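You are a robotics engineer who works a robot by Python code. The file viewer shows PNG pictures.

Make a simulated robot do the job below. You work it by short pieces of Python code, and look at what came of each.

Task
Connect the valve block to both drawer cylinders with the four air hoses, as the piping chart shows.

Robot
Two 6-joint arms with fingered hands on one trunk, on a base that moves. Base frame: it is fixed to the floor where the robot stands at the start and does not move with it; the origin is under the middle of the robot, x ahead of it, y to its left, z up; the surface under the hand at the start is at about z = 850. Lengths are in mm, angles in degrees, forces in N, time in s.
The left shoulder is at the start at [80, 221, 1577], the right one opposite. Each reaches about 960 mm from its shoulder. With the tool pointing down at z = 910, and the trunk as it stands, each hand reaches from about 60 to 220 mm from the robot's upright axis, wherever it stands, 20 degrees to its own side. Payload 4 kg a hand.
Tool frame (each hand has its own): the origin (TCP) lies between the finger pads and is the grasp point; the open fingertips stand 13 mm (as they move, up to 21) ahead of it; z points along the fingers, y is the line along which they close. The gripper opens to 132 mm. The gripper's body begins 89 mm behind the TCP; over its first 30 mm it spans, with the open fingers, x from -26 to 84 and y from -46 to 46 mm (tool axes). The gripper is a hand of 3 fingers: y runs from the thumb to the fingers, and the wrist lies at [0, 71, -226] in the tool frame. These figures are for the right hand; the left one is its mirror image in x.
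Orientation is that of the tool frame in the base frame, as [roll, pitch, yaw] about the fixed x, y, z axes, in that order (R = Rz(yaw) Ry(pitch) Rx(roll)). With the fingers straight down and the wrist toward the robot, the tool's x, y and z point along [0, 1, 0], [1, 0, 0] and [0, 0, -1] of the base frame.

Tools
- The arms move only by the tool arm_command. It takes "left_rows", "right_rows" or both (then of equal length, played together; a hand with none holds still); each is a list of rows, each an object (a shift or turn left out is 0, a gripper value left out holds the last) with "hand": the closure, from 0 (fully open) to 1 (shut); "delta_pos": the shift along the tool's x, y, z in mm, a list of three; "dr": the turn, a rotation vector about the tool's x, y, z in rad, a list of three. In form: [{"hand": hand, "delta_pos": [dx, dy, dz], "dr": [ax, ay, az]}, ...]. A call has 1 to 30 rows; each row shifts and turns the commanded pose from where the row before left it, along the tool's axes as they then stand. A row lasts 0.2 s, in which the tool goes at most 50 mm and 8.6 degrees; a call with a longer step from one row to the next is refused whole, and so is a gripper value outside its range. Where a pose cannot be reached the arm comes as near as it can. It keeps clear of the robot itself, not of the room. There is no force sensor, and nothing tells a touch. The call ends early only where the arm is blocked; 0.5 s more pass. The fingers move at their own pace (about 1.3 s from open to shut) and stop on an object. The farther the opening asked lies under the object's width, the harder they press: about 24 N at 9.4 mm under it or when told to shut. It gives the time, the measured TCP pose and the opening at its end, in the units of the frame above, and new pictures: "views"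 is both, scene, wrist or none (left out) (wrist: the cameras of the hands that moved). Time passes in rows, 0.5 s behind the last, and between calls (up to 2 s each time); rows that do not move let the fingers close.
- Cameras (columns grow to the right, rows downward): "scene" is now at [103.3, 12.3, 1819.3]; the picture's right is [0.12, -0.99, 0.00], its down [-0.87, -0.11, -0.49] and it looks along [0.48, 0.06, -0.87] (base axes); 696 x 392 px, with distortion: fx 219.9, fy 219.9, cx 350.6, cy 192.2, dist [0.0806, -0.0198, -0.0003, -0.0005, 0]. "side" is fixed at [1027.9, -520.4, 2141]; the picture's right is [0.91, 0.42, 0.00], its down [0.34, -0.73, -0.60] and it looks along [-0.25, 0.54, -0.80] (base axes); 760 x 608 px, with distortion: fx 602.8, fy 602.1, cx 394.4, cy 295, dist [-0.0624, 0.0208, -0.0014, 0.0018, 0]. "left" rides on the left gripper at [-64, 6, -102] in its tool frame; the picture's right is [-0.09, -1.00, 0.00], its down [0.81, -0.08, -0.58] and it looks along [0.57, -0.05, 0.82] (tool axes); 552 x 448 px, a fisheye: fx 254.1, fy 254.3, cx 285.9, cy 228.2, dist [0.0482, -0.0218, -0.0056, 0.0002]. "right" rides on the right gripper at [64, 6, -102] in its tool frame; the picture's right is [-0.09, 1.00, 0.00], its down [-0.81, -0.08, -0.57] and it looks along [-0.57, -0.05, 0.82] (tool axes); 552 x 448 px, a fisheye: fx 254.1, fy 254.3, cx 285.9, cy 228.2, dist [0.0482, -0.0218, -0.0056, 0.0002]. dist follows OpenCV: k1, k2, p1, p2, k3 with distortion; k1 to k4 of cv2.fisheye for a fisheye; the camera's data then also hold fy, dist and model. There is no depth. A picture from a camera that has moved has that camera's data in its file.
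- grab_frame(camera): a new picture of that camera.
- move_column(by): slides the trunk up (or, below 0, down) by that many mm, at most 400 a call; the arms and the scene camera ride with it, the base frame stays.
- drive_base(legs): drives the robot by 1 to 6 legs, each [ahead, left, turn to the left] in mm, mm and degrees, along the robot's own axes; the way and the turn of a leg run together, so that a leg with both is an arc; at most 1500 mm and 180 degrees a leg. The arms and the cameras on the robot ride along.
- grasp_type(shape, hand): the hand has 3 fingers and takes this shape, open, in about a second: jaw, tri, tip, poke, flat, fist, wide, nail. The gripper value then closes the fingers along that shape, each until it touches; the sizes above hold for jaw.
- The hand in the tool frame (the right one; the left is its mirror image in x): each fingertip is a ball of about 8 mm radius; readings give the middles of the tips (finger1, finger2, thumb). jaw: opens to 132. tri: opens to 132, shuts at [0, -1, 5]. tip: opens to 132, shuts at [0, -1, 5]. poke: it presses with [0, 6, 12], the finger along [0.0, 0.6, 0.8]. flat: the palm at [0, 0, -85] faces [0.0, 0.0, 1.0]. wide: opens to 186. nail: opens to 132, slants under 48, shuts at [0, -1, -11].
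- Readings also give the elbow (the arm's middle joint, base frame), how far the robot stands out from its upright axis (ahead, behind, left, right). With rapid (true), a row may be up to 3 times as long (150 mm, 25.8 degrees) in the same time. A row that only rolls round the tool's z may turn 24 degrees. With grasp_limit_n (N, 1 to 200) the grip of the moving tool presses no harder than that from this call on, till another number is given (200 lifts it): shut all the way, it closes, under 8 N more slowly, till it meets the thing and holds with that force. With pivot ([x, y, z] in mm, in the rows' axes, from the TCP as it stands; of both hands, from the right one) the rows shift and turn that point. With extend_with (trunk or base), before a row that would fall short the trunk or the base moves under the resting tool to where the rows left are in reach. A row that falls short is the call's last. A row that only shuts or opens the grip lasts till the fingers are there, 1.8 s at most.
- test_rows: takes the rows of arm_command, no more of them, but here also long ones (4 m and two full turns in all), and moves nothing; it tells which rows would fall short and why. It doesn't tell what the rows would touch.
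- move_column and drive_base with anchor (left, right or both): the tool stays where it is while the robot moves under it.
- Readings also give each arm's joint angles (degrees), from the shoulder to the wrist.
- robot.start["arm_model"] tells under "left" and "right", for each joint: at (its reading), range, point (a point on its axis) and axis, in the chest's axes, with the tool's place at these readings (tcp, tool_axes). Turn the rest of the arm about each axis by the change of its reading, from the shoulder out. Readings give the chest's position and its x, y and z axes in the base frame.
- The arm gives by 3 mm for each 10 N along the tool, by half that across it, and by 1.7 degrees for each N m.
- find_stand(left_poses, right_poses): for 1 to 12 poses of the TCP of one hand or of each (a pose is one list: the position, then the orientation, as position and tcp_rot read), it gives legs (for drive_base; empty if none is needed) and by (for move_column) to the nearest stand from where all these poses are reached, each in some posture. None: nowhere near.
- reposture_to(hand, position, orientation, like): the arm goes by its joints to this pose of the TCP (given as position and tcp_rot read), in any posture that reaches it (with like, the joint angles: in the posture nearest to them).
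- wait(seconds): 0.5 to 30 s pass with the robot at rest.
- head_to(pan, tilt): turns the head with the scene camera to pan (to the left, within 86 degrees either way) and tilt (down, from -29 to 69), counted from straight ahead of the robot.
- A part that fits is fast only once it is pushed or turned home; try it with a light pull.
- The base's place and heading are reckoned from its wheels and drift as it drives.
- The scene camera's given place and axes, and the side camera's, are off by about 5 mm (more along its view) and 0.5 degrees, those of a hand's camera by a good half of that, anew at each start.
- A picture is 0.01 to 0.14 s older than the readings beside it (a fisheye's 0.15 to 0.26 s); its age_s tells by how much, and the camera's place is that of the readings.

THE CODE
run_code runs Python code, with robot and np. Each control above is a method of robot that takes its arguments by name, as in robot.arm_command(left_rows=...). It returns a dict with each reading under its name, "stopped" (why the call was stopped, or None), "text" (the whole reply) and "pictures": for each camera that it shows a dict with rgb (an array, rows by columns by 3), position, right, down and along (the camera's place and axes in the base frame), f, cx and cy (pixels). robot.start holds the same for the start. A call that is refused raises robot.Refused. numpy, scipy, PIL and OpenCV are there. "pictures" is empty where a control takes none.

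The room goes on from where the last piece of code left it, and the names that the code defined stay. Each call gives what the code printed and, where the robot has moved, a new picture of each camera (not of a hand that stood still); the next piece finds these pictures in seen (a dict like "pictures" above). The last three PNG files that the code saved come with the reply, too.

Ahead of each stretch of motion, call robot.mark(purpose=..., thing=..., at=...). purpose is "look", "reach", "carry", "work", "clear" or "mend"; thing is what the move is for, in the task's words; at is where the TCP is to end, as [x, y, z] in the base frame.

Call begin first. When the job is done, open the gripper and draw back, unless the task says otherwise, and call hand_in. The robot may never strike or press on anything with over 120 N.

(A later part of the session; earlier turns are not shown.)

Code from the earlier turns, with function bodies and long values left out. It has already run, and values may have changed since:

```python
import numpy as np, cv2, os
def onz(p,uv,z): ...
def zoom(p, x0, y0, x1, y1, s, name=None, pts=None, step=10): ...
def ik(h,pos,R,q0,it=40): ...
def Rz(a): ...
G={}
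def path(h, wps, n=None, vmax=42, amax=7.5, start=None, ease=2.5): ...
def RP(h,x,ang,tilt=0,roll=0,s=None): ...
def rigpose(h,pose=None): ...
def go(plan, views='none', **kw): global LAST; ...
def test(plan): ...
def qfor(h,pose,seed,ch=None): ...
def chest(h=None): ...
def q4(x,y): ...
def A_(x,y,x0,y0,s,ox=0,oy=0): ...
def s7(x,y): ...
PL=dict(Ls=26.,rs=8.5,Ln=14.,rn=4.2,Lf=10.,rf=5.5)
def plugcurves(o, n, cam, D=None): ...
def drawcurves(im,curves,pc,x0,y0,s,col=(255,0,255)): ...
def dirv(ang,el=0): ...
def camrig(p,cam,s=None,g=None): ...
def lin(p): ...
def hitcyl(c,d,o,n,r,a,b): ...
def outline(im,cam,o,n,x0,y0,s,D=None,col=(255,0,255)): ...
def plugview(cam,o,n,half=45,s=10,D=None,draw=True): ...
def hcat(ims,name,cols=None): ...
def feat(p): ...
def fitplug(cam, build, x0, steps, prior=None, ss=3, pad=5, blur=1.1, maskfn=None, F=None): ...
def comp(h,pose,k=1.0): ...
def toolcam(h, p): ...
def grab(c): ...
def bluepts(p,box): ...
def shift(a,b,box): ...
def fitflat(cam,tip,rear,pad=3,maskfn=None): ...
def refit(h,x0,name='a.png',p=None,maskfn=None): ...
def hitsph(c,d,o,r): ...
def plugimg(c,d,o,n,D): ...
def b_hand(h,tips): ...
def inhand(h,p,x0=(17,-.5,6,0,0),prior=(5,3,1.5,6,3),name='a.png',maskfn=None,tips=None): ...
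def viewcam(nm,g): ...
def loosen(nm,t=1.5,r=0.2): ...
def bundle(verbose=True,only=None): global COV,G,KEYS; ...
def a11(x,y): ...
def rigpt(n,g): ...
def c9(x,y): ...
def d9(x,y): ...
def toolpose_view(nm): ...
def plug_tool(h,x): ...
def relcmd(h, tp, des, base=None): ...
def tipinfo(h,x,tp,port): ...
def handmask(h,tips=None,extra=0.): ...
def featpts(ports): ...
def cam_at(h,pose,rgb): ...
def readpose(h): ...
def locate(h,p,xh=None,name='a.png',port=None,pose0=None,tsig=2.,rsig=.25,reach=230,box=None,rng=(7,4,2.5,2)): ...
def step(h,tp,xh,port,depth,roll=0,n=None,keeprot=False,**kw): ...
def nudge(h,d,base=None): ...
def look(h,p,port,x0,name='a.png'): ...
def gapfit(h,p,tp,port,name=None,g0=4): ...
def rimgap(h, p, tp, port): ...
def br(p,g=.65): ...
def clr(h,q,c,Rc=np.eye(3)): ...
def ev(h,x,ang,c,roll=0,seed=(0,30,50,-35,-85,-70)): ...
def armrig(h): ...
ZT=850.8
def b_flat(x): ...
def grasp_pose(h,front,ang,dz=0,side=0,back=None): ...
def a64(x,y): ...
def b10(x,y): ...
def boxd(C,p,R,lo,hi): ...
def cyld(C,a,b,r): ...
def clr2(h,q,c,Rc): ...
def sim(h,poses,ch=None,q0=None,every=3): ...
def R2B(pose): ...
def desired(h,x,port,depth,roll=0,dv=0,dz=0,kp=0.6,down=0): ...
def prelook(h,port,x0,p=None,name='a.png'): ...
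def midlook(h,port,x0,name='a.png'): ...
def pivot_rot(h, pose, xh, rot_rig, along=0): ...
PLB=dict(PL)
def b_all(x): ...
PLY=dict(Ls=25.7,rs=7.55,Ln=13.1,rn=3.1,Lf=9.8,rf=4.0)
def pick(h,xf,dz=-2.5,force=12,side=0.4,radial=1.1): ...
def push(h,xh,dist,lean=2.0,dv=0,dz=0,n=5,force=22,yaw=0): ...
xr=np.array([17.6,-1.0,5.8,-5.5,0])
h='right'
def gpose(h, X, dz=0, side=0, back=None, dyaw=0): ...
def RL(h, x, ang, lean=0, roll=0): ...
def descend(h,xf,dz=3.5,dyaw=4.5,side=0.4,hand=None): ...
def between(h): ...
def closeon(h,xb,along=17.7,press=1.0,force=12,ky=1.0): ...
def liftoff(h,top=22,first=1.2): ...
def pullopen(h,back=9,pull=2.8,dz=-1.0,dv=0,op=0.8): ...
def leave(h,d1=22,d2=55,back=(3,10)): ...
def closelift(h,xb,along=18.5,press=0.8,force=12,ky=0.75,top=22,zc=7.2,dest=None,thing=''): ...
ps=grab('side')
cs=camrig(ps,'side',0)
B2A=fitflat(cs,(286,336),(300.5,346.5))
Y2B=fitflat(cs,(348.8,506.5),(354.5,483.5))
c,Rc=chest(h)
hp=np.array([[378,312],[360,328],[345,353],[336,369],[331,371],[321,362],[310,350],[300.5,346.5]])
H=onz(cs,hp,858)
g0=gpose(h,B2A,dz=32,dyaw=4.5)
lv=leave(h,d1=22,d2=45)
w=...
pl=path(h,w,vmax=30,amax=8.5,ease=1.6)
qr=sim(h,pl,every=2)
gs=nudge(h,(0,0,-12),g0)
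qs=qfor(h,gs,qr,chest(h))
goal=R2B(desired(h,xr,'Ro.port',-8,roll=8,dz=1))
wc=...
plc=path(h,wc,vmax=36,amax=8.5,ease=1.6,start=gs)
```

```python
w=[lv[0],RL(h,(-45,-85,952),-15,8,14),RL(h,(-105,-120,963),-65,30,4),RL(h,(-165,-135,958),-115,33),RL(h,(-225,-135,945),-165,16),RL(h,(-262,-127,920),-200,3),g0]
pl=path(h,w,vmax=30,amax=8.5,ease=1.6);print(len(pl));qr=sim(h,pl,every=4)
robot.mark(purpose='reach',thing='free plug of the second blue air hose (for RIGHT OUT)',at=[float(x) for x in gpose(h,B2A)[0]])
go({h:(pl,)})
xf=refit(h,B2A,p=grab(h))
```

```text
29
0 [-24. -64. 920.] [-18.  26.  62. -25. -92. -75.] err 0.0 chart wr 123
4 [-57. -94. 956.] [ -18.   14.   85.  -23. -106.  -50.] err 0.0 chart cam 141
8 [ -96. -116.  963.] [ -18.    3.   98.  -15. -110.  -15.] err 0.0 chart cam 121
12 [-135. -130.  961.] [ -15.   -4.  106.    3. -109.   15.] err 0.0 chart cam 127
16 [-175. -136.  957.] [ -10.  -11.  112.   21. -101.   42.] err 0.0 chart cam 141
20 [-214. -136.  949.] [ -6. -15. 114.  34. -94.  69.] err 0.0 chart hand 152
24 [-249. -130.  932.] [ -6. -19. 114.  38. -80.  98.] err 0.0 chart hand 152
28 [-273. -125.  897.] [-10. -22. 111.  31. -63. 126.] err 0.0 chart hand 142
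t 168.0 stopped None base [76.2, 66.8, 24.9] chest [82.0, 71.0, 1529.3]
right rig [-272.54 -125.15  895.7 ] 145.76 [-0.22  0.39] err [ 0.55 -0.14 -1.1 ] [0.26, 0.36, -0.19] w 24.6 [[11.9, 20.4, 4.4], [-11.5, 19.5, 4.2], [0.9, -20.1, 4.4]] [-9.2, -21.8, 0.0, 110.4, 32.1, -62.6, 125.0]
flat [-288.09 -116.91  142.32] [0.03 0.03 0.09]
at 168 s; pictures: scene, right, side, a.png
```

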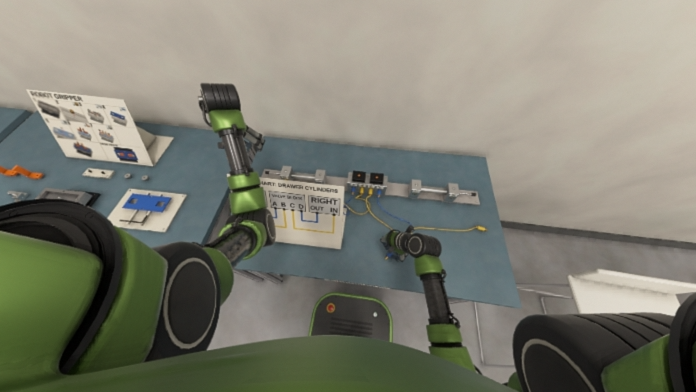

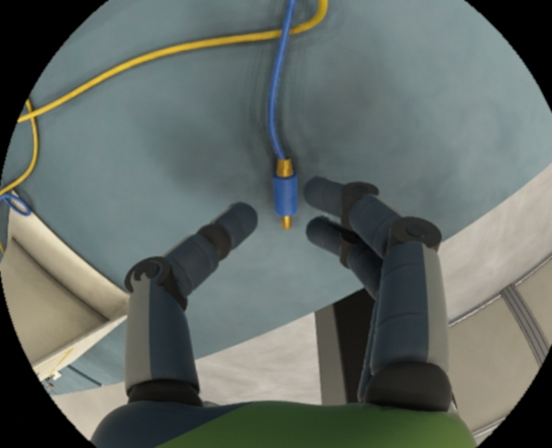

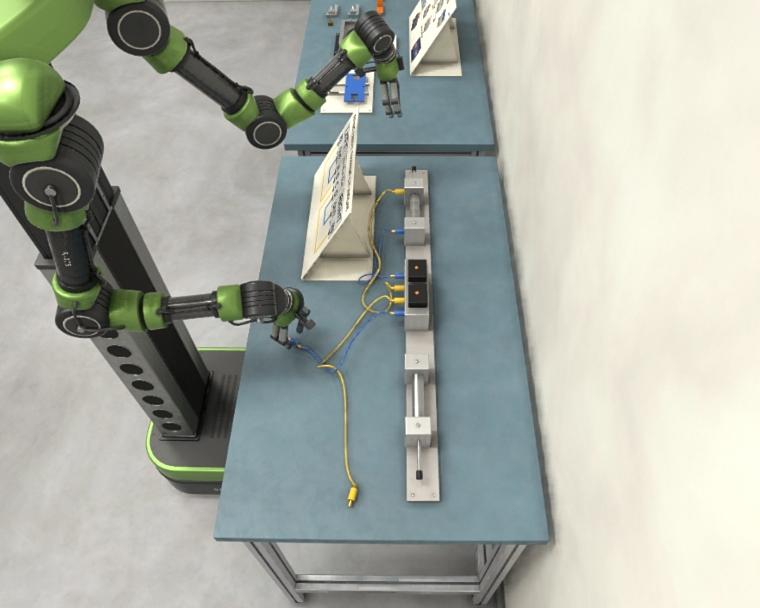

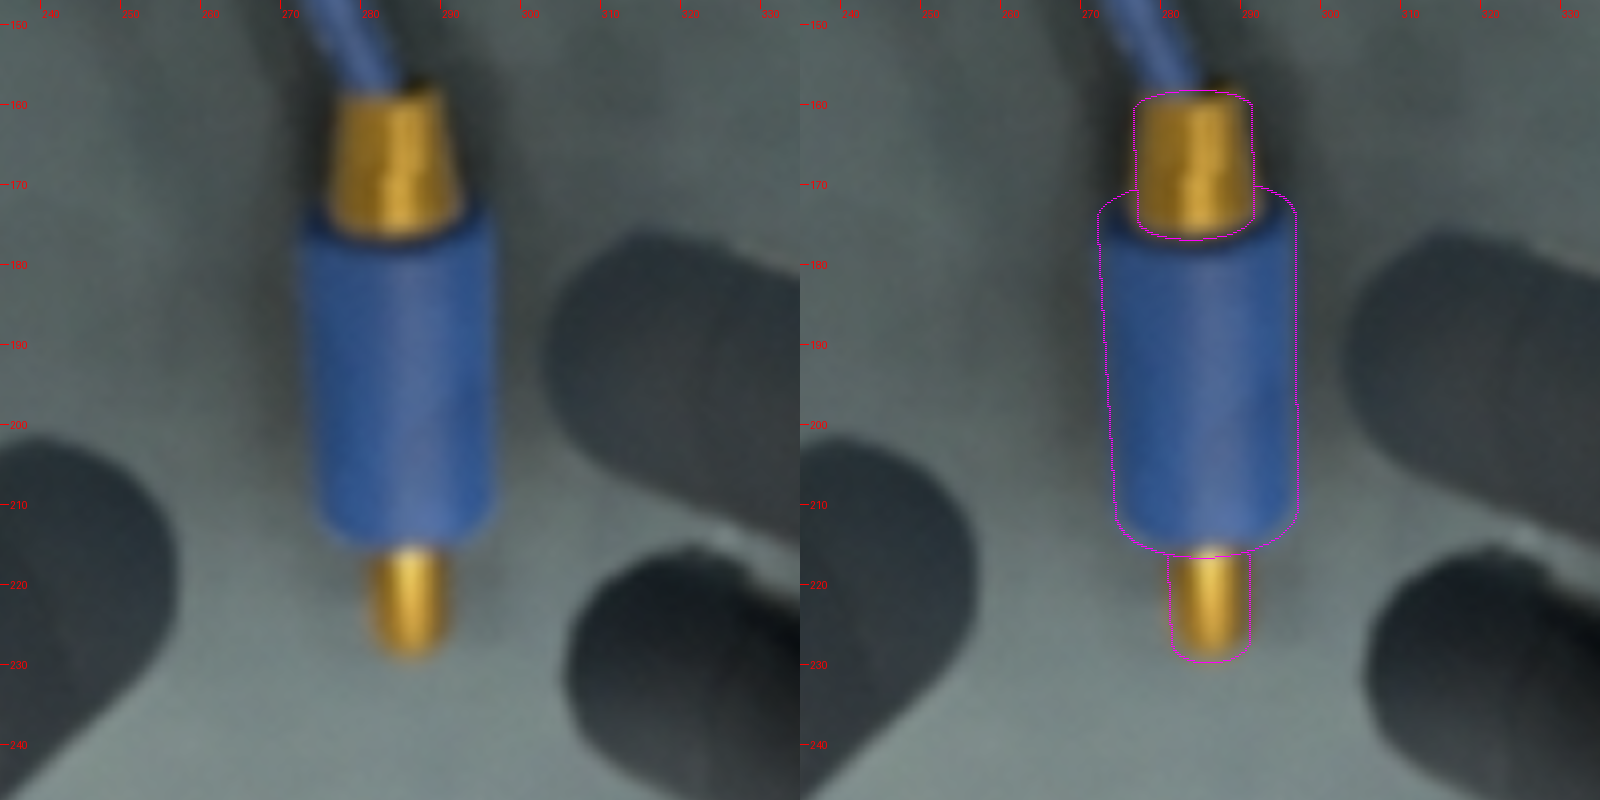

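```python
BACK=18.0
xb=descend(h,xf,side=-1.2);print('z0',readpose(h)[0][2]-(ZT+7.5))
```

```text
aim [-273.19 -126.91  868.3 ]
t 169.1 stopped None base [76.2, 66.8, 24.9] chest [82.0, 71.0, 1529.3]
right rig [-273.43 -127.06  868.  ] 146.76 [-0.19 -0.11] err [ 0.34 -0.36 -1.29] [0.05, 0.45, -0.23] w 24.6 [[11.9, 20.4, 4.4], [-11.5, 19.5, 4.2], [0.9, -20.1, 4.4]] [-8.7, -21.1, 0.0, 105.4, 33.5, -59.9, 121.2]
in hand [ 18.8   -3.23  13.96  -4.     0.28  20.4   19.5  -20.1 ] [0.13 0.04 0.17 0.08 0.21 1.   1.   1.  ]
z0 9.700000000000045
at 169 s; pictures: scene, right, side, a.png
```

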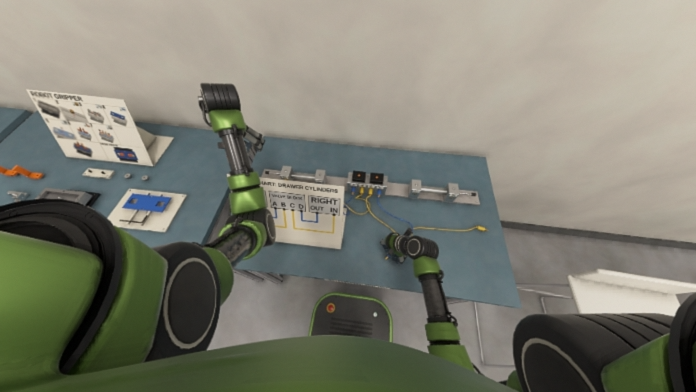

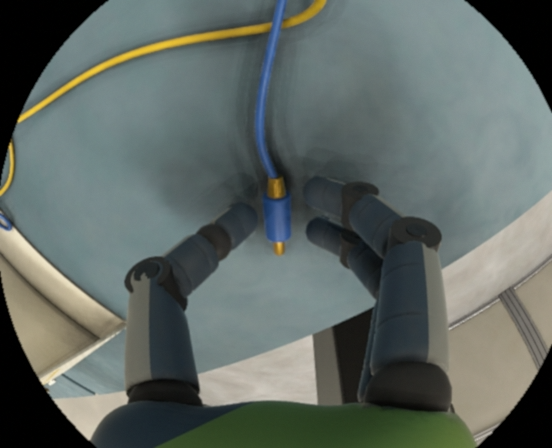

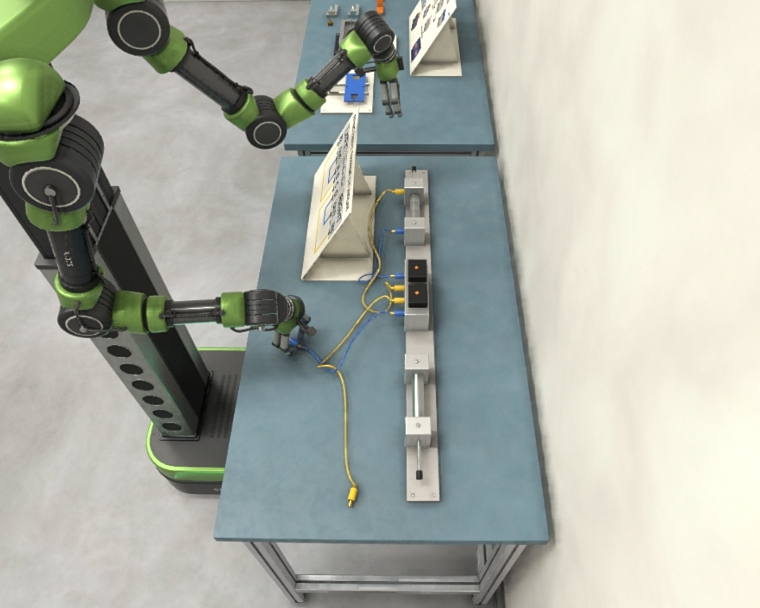

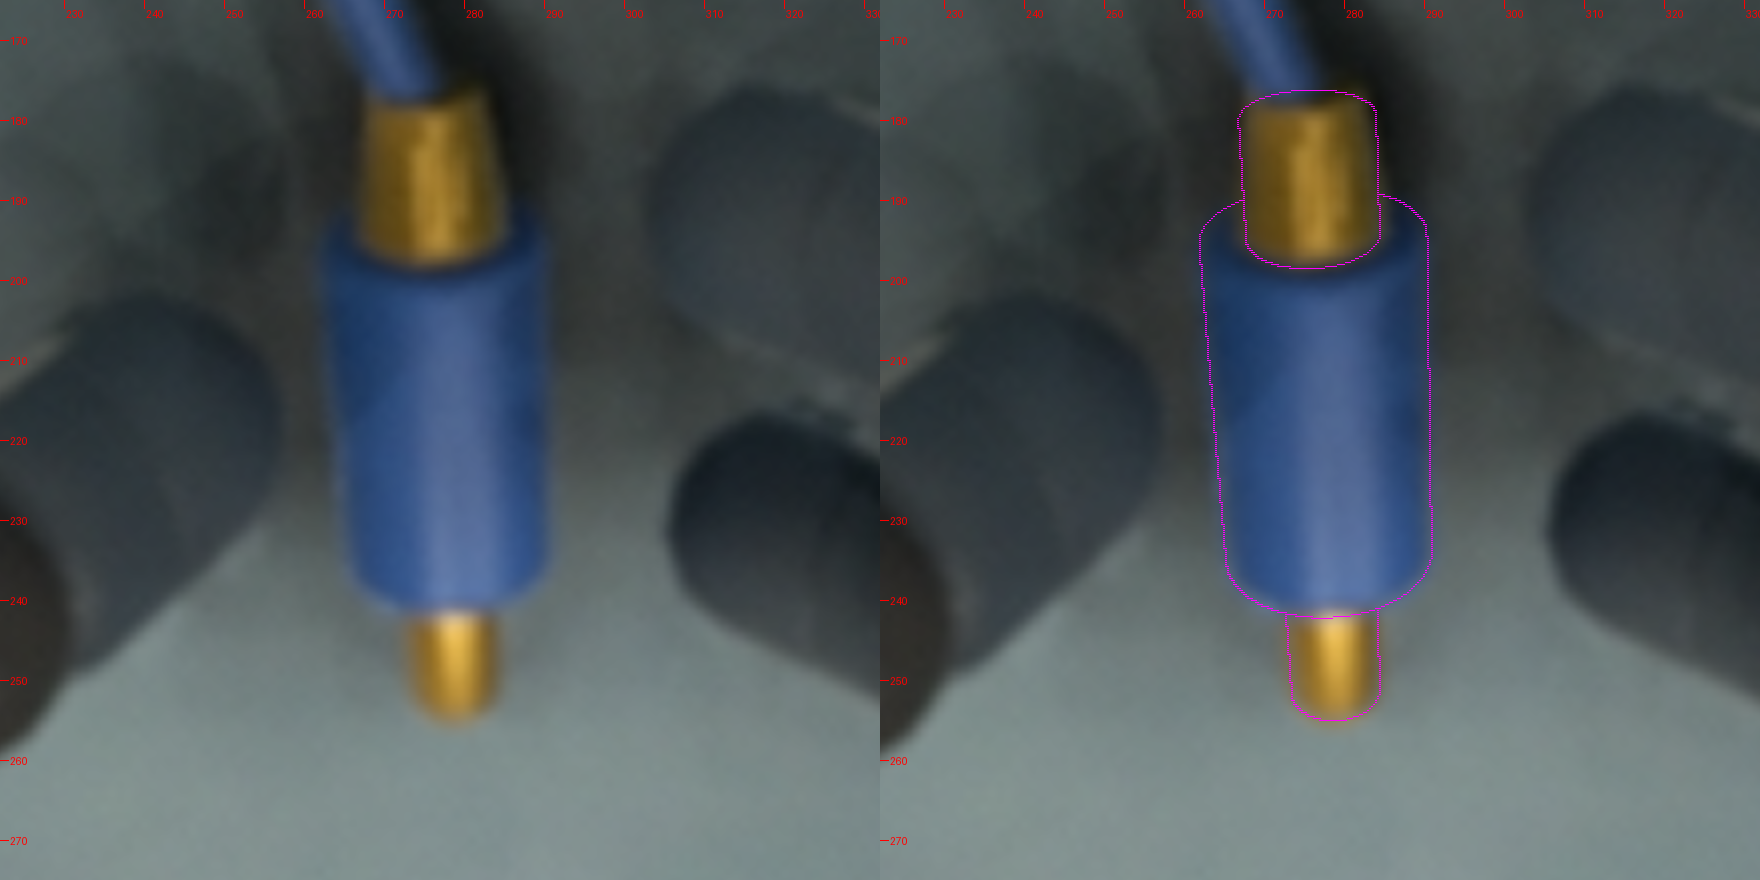

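```python
xh=closelift(h,xb,along=18.9,zc=8.3,ky=0.6,top=18,dest=goal[0],thing='second blue air hose plug to RIGHT OUT')
```

```text
t 170.7 stopped None base [76.2, 66.8, 24.9] chest [81.6, 71.2, 1529.4]
right rig [-270.68 -126.14  863.8 ] 146.76 [-0.05 -0.08] err [2.17 0.45 0.97] [0.14, 0.34, -0.23] w 12.9 [[11.9, 13.4, 4.4], [-12.5, 13.9, 4.4], [-0.1, -15.4, 4.2]] [-8.9, -20.8, 0.0, 104.4, 33.8, -59.0, 120.7]
in hand [ 20.72  -0.82   7.69  -4.04  -0.34  13.73  15.21 -15.82] [0.17 0.04 0.19 0.1  0.24 0.11 0.28 0.47]
check the grip
at 171 s; pictures: scene, right, side, b.png
```

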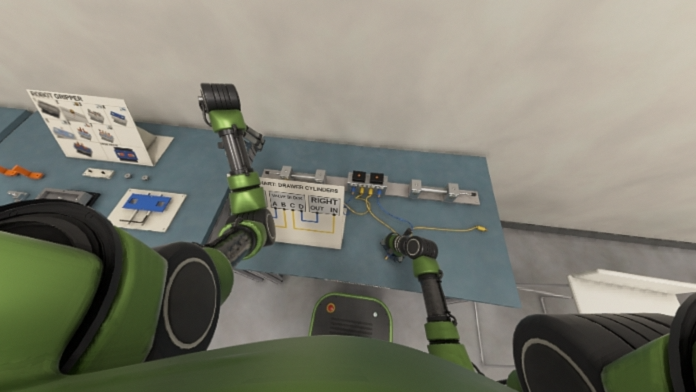

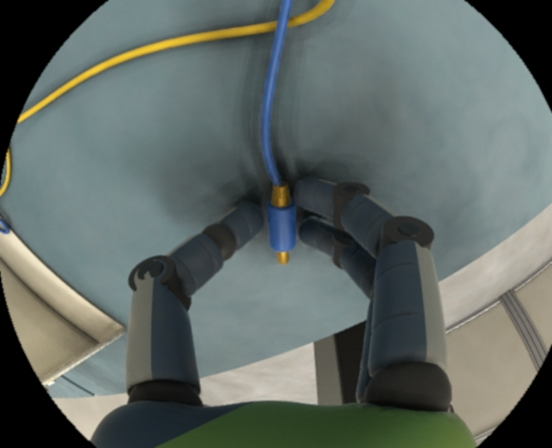

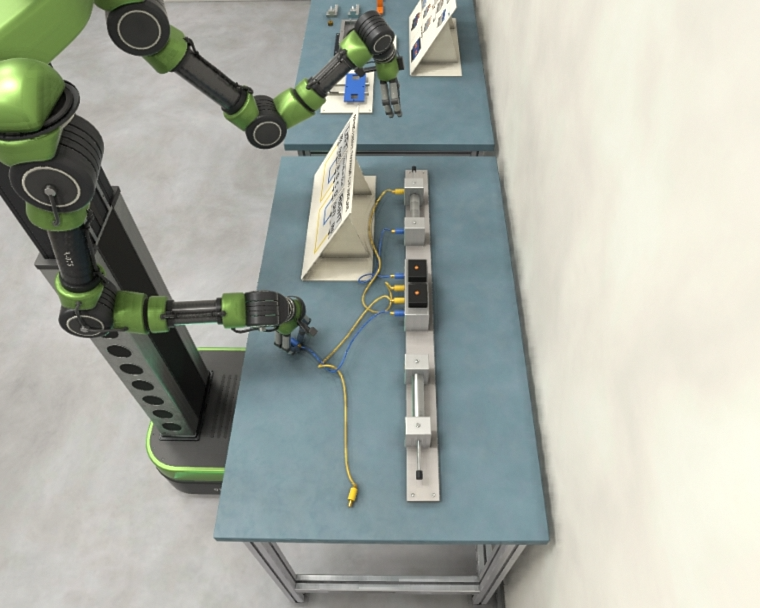

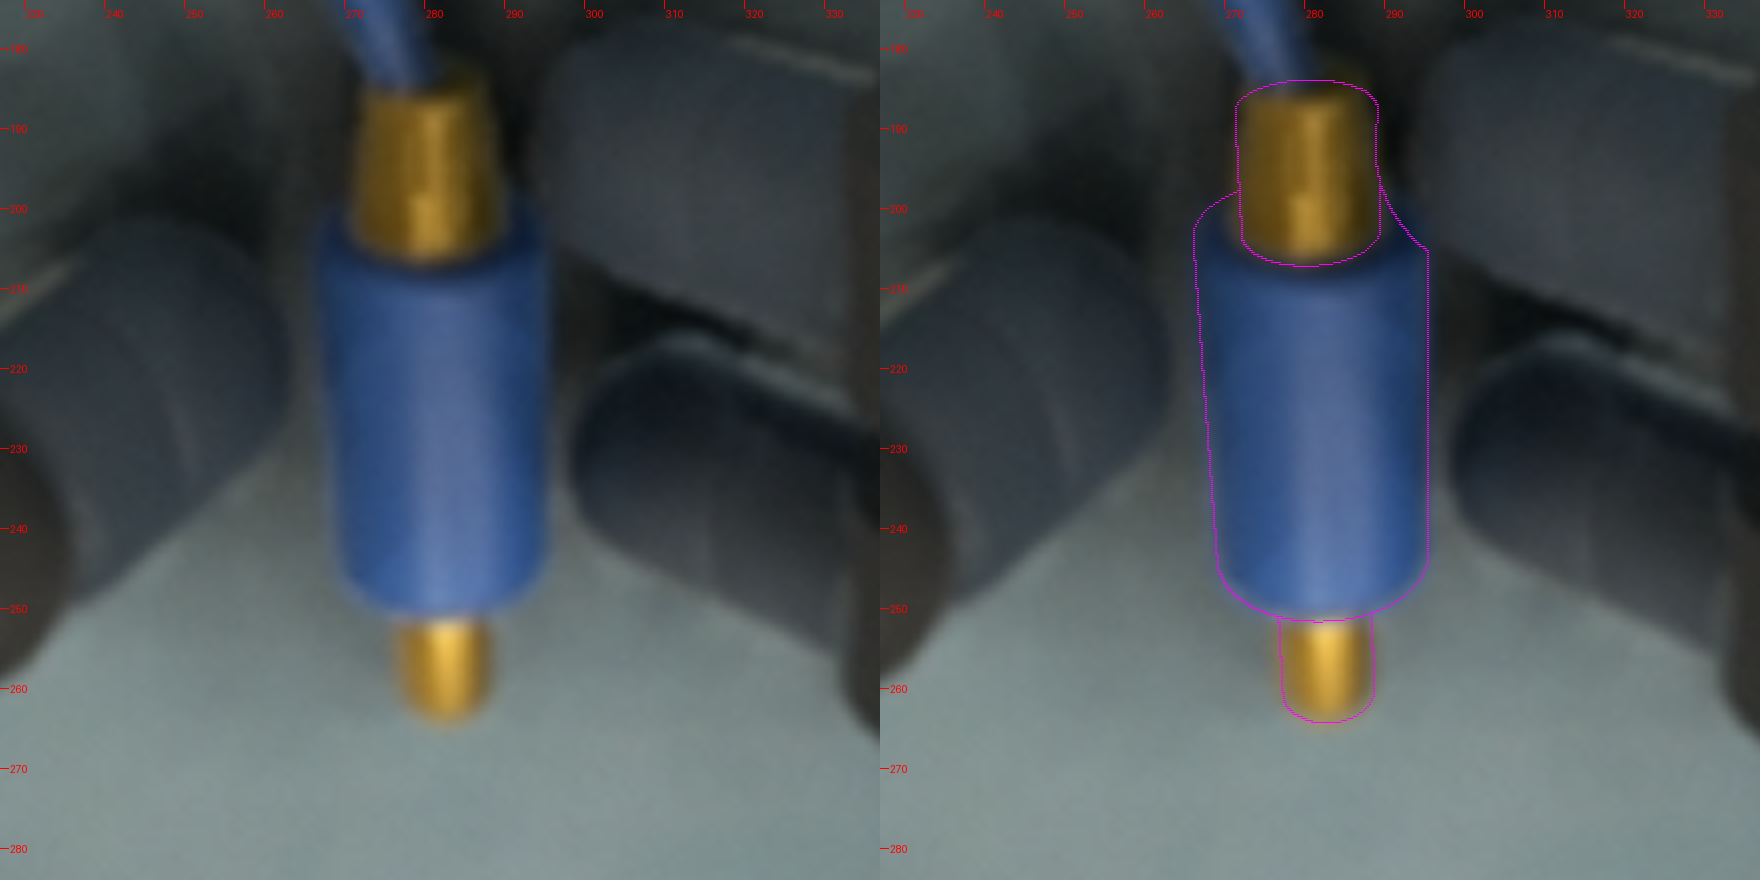

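```python
robot.mark(purpose='carry',thing='second blue air hose plug to RIGHT OUT',at=[float(x) for x in goal[0]])
n_=dirv(xf[2]);a=nudge(h,(0.7*n_[0],0.7*n_[1],1.0))
go({h:([a,a]+[nudge(h,(0,0,z),a) for z in(1,4,11,18)],[1.0]*6)},grasp_limit_n=12)
xh=inhand(h,grab(h),x0=(19,-1,6,-4,0))
```

```text
t 172.5 stopped None base [76.2, 66.8, 24.9] chest [81.9, 71.0, 1529.3]
right rig [-272.58 -127.35  880.8 ] 146.86 [-0.19 -0.11] err [ 1.65 -1.61 -1.03] [0.05, 0.45, -0.13] w 11.1 [[12.4, 11.1, 4.7], [-11.8, 12.3, 5.0], [-0.1, -13.3, 2.3]] [-9.3, -21.4, 0.0, 107.6, 32.7, -61.2, 122.8]
in hand [ 20.14  -1.27   6.99  -4.7   -0.45  11.81  14.78 -13.7 ] [0.18 0.05 0.21 0.12 0.28 0.08 0.49 0.14]
at 172 s; pictures: scene, right, side, a.png
```

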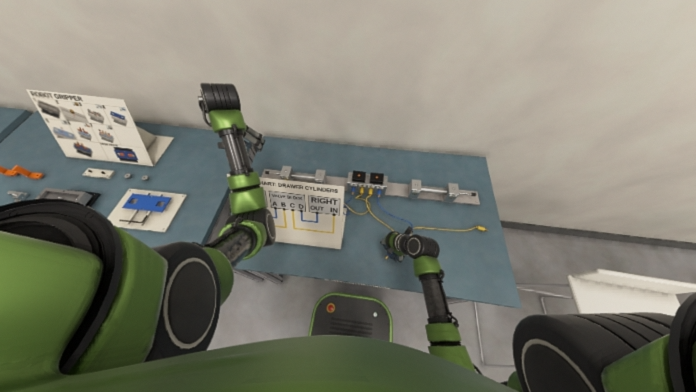

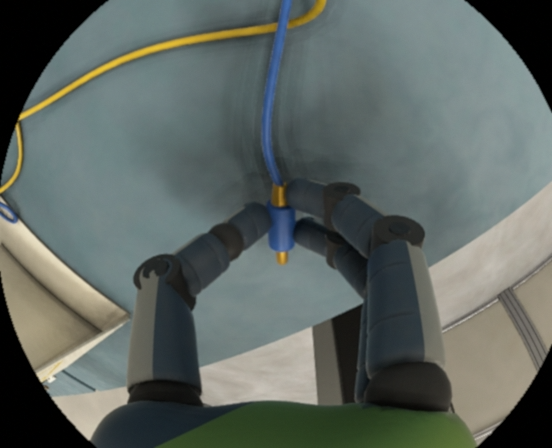

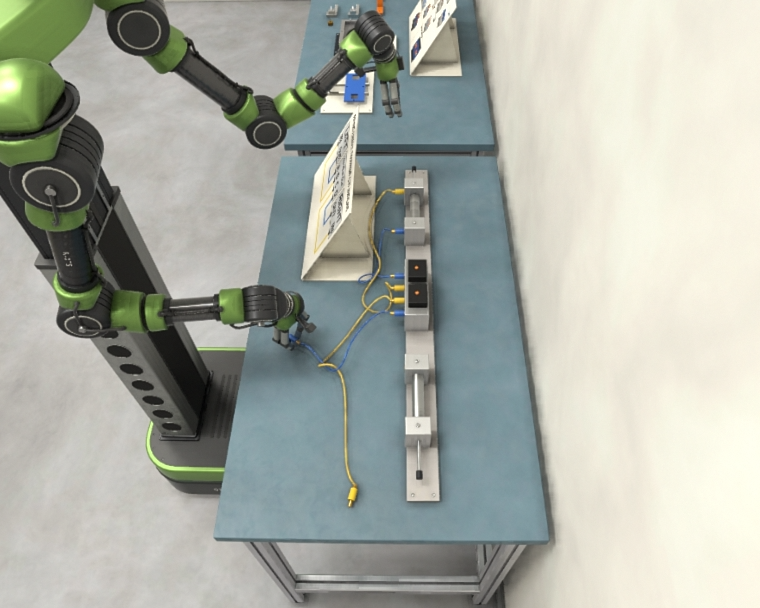

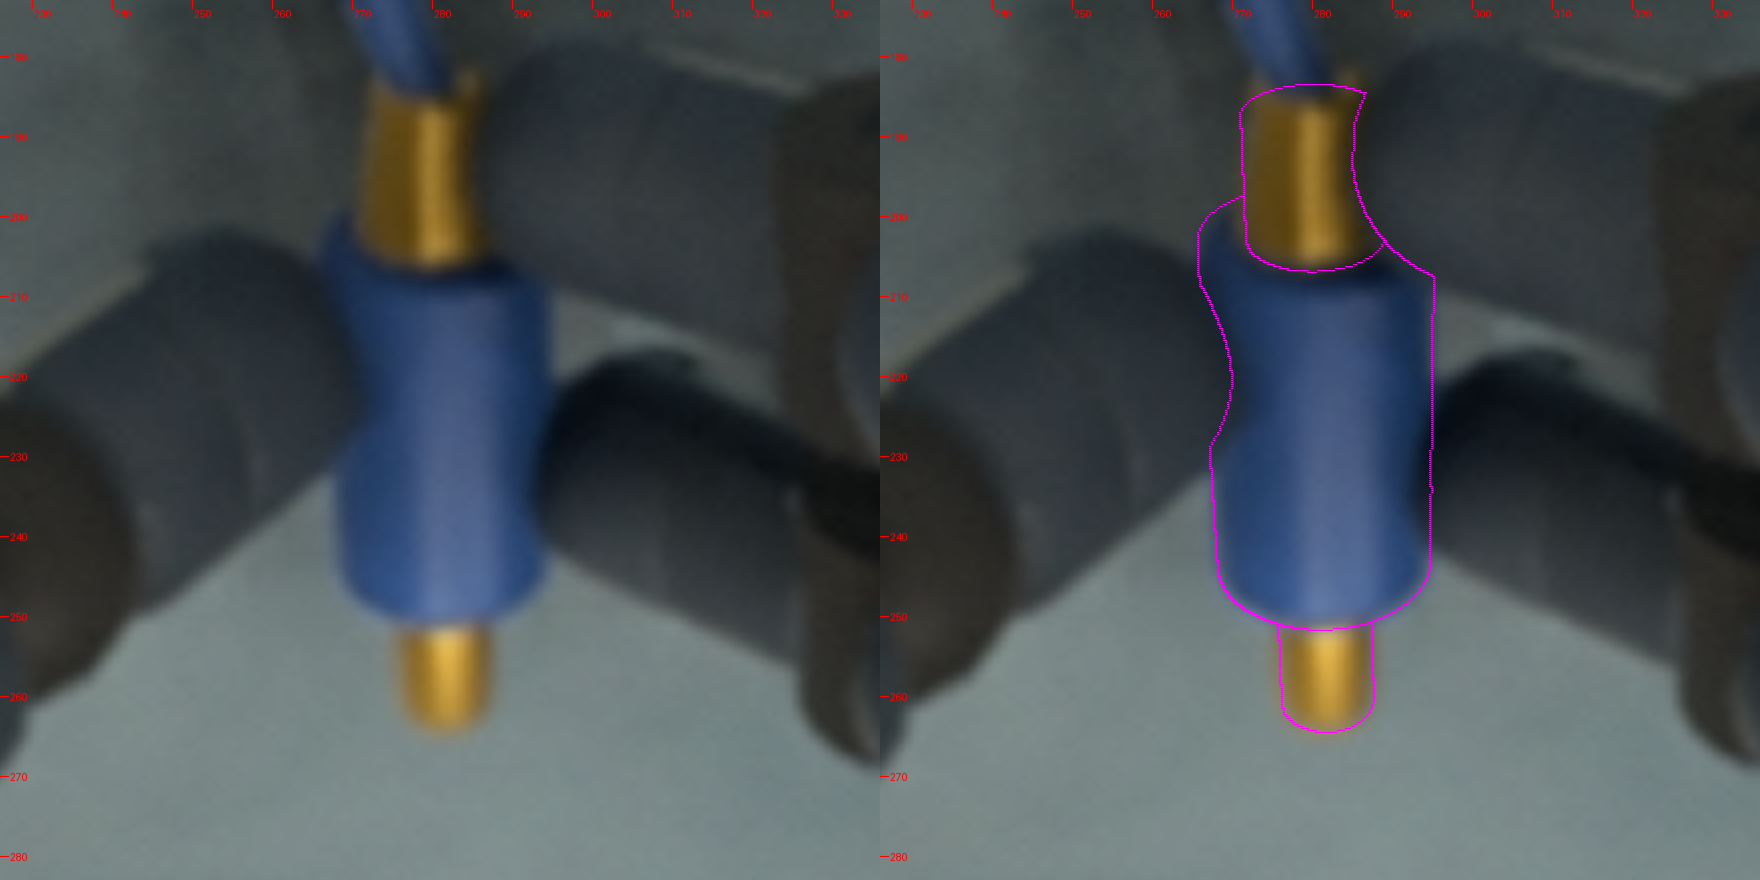

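```python
xh_=np.array(xh);xh_[0]=19.2;xh_[2]=5.8;xh_[4]=0.3
goal=R2B(desired(h,xh_,'Ro.port',-8,roll=8,dz=1));print(rigpose(h,goal))
goal=(goal[0]+Rz(G['a2'])@[-0.5,0,1.0],goal[1])
wc=[RP(h,(-272,-136,903),156,0,0),RL(h,(-262,-190,932),195,14),RL(h,(-215,-250,945),245,30),RL(h,(-148,-270,945),295,27,3),RL(h,(-93,-250,937),340,10,7),RP(h,(-59,-229,923),359,0,8),goal]
plc=path(h,wc,vmax=36,amax=8.3,ease=1.8);print(len(plc));sim(h,plc,every=4)
robot.mark(purpose='carry',thing='second blue air hose plug to RIGHT OUT',at=[float(x) for x in goal[0]])
go({h:(plc,)},grasp_limit_n=12)
xh,tp=prelook(h,'Ro.port',xh_)
```

```text
(array([ -40.46, -221.11,  908.43]), np.float64(4.62), array([0.18, 7.98]))
29
0 [-273. -129.  890.] [ -9. -21. 109.  34. -65. 120.] err 0.0 chart hand 146
4 [-267. -171.  925.] [  3. -21. 115.  39. -88.  84.] err 0.0 chart hand 194
8 [-250. -213.  938.] [   9.  -19.  116.   31. -104.   49.] err 0.0 chart hand 231
12 [-217. -249.  945.] [  11.  -16.  115.   15. -109.   14.] err 0.0 chart cam 255
16 [-172. -265.  945.] [   6.   -9.  109.   -5. -109.  -13.] err 0.0 chart cam 262
20 [-132. -269.  944.] [   3.   -2.  102.  -21. -105.  -42.] err 0.0 chart cam 277
24 [ -93. -250.  937.] [  -2.    7.   90.  -31. -100.  -70.] err 0.0 chart wr 247
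28 [ -41. -221.  909.] [ -5.  19.  70. -32. -88. -89.] err 0.0 chart wr 225
t 178.8 stopped None base [76.2, 66.8, 24.9] chest [82.3, 71.2, 1530.2]
right rig [ -40.41 -222.5   906.5 ] 4.26 [-0.11  8.09] err [ 1.09 -1.02 -2.93] [-0.05, 0.35, -0.36] w 9.5 [[12.5, 10.3, 5.2], [-11.8, 12.3, 5.0], [-0.2, -13.7, 3.4]] [-4.3, 19.3, 0.0, 69.1, -31.9, -88.0, -88.9]
in hand [ 18.75  -1.69   6.15  -5.22   0.68  10.55  12.12 -13.65] [0.1  0.04 0.12 0.11 0.18 0.09 0.16 0.13]
locate: n 113 med err 0.14 shift [ 0.18 -0.36  0.53  0.02  0.17 -0.34  0.02] sig [0.1  0.14 0.23] {'C': 18, 'D': 18, 'Ro.port': 36, 'Ri.port': 41}
tool [ -40.23 -222.86  907.03] read [ -40.41 -222.5   906.5 ]
tip - port [-8.24 -2.63 -1.19] plug yaw -1.2 up -1.1 front finger u -21.2
at 179 s; pictures: scene, right, side, a.png
```

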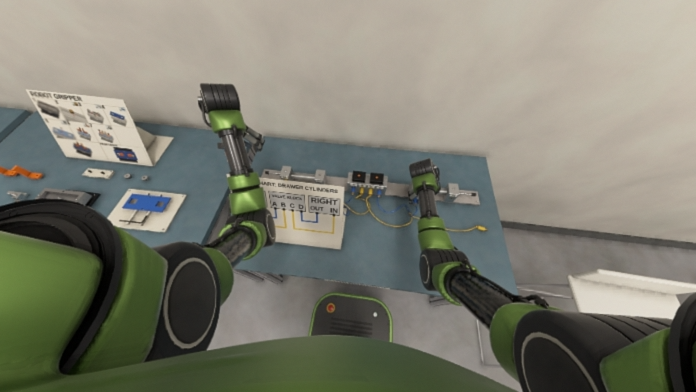

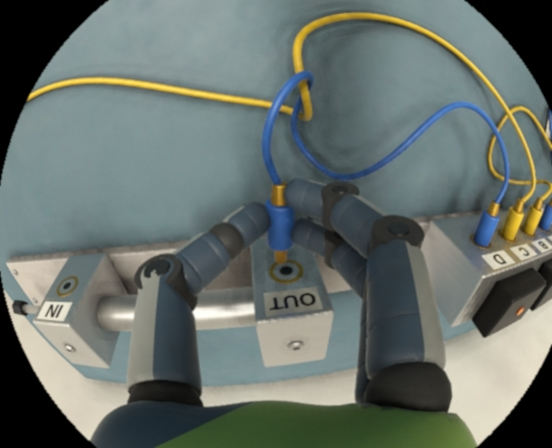

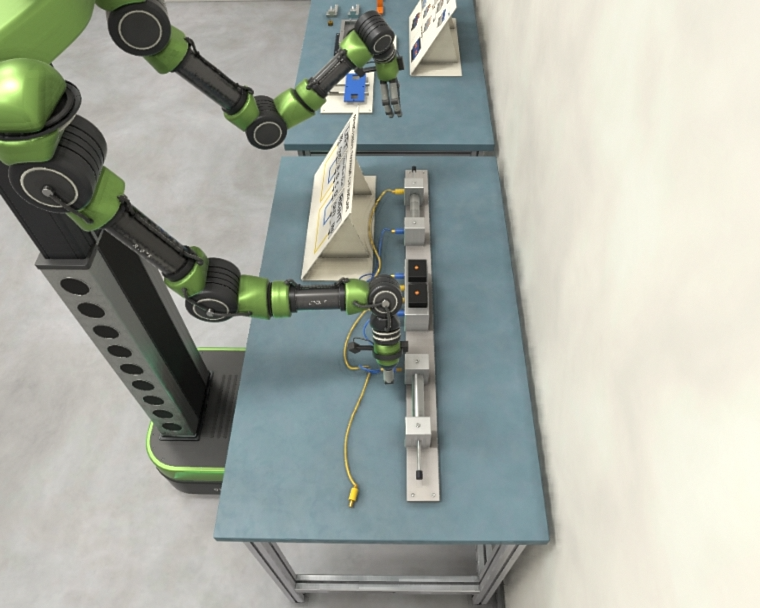

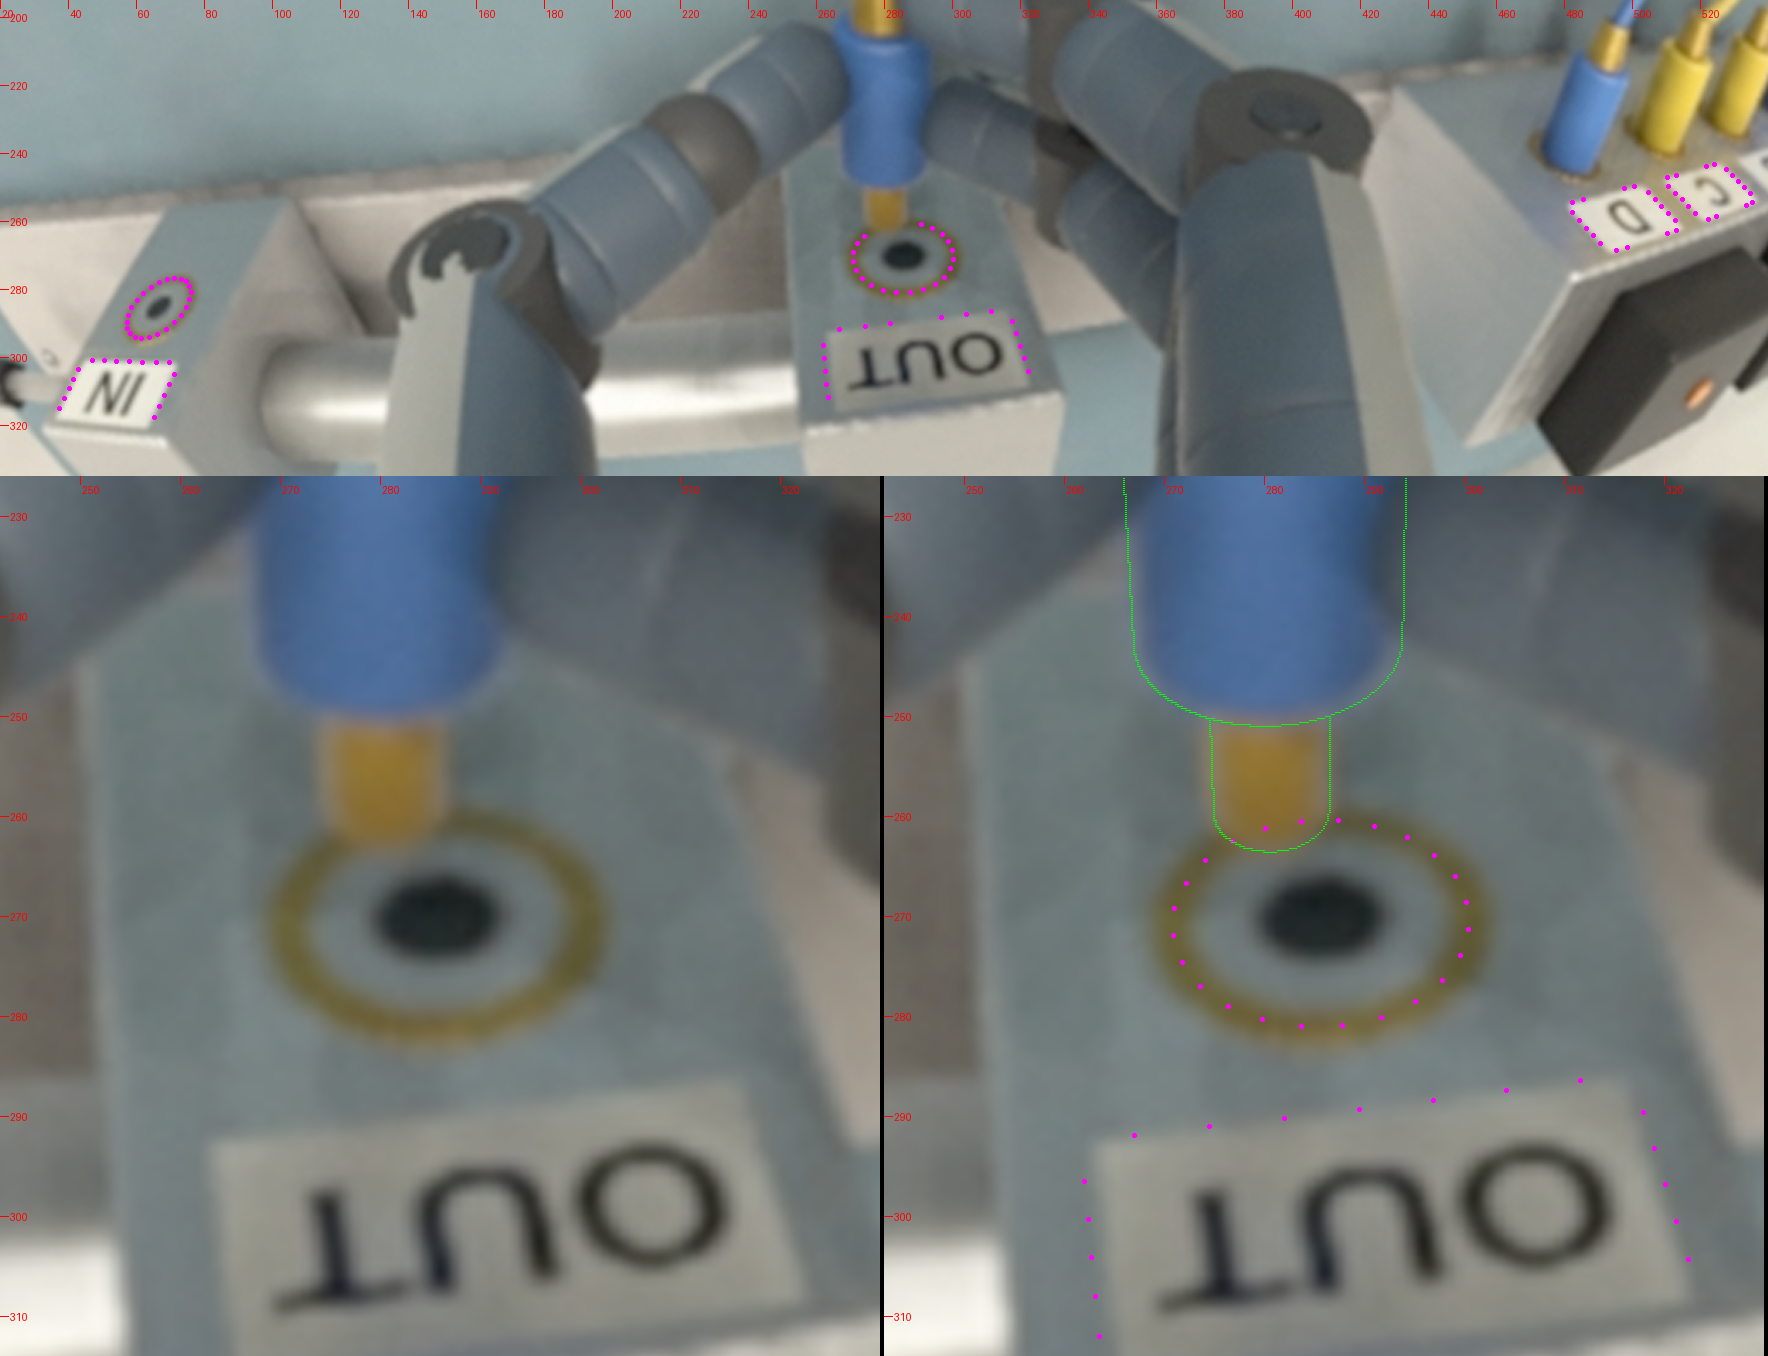

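```python
robot.mark(purpose='work',thing='push the blue plug into RIGHT OUT',at=[float(x) for x in R2B(desired(h,xh,'Ro.port',13,roll=8))[0]])
c1=relcmd(h,tp,desired(h,xh,'Ro.port',-2.0,roll=8,dz=0.7,dv=0.1))
go({h:(path(h,[c1],n=2,ease=1),)})
xh,tp=prelook(h,'Ro.port',xh)
```

```text
t 179.6 stopped None base [76.2, 66.8, 24.9] chest [82.3, 71.4, 1530.2]
right rig [ -33.86 -219.6   906.9 ] 5.56 [0.38 8.35] err [ 1.09 -0.12 -3.97] [0.24, 0.64, -0.25] w 9.6 [[12.1, 11.0, 5.5], [-11.8, 12.3, 5.0], [-0.2, -13.7, 3.4]] [-4.5, 19.8, 0.0, 68.6, -31.9, -87.0, -89.3]
in hand [ 18.68  -1.71   5.87  -5.3    0.41  10.34  12.03 -13.65] [0.1  0.05 0.12 0.11 0.19 0.1  0.17 0.13]
locate: n 112 med err 0.14 shift [ 0.19 -0.97  0.98 -0.12  0.13 -0.24 -0.  ] sig [0.1  0.13 0.19] {'C': 18, 'D': 18, 'Ro.port': 35, 'Ri.port': 41}
tool [ -33.67 -220.57  907.88] read [ -33.86 -219.6   906.9 ]
tip - port [-1.68  0.35  0.39] plug yaw 0.1 up -0.1 front finger u -15.0
at 180 s; pictures: scene, right, side, a.png
```

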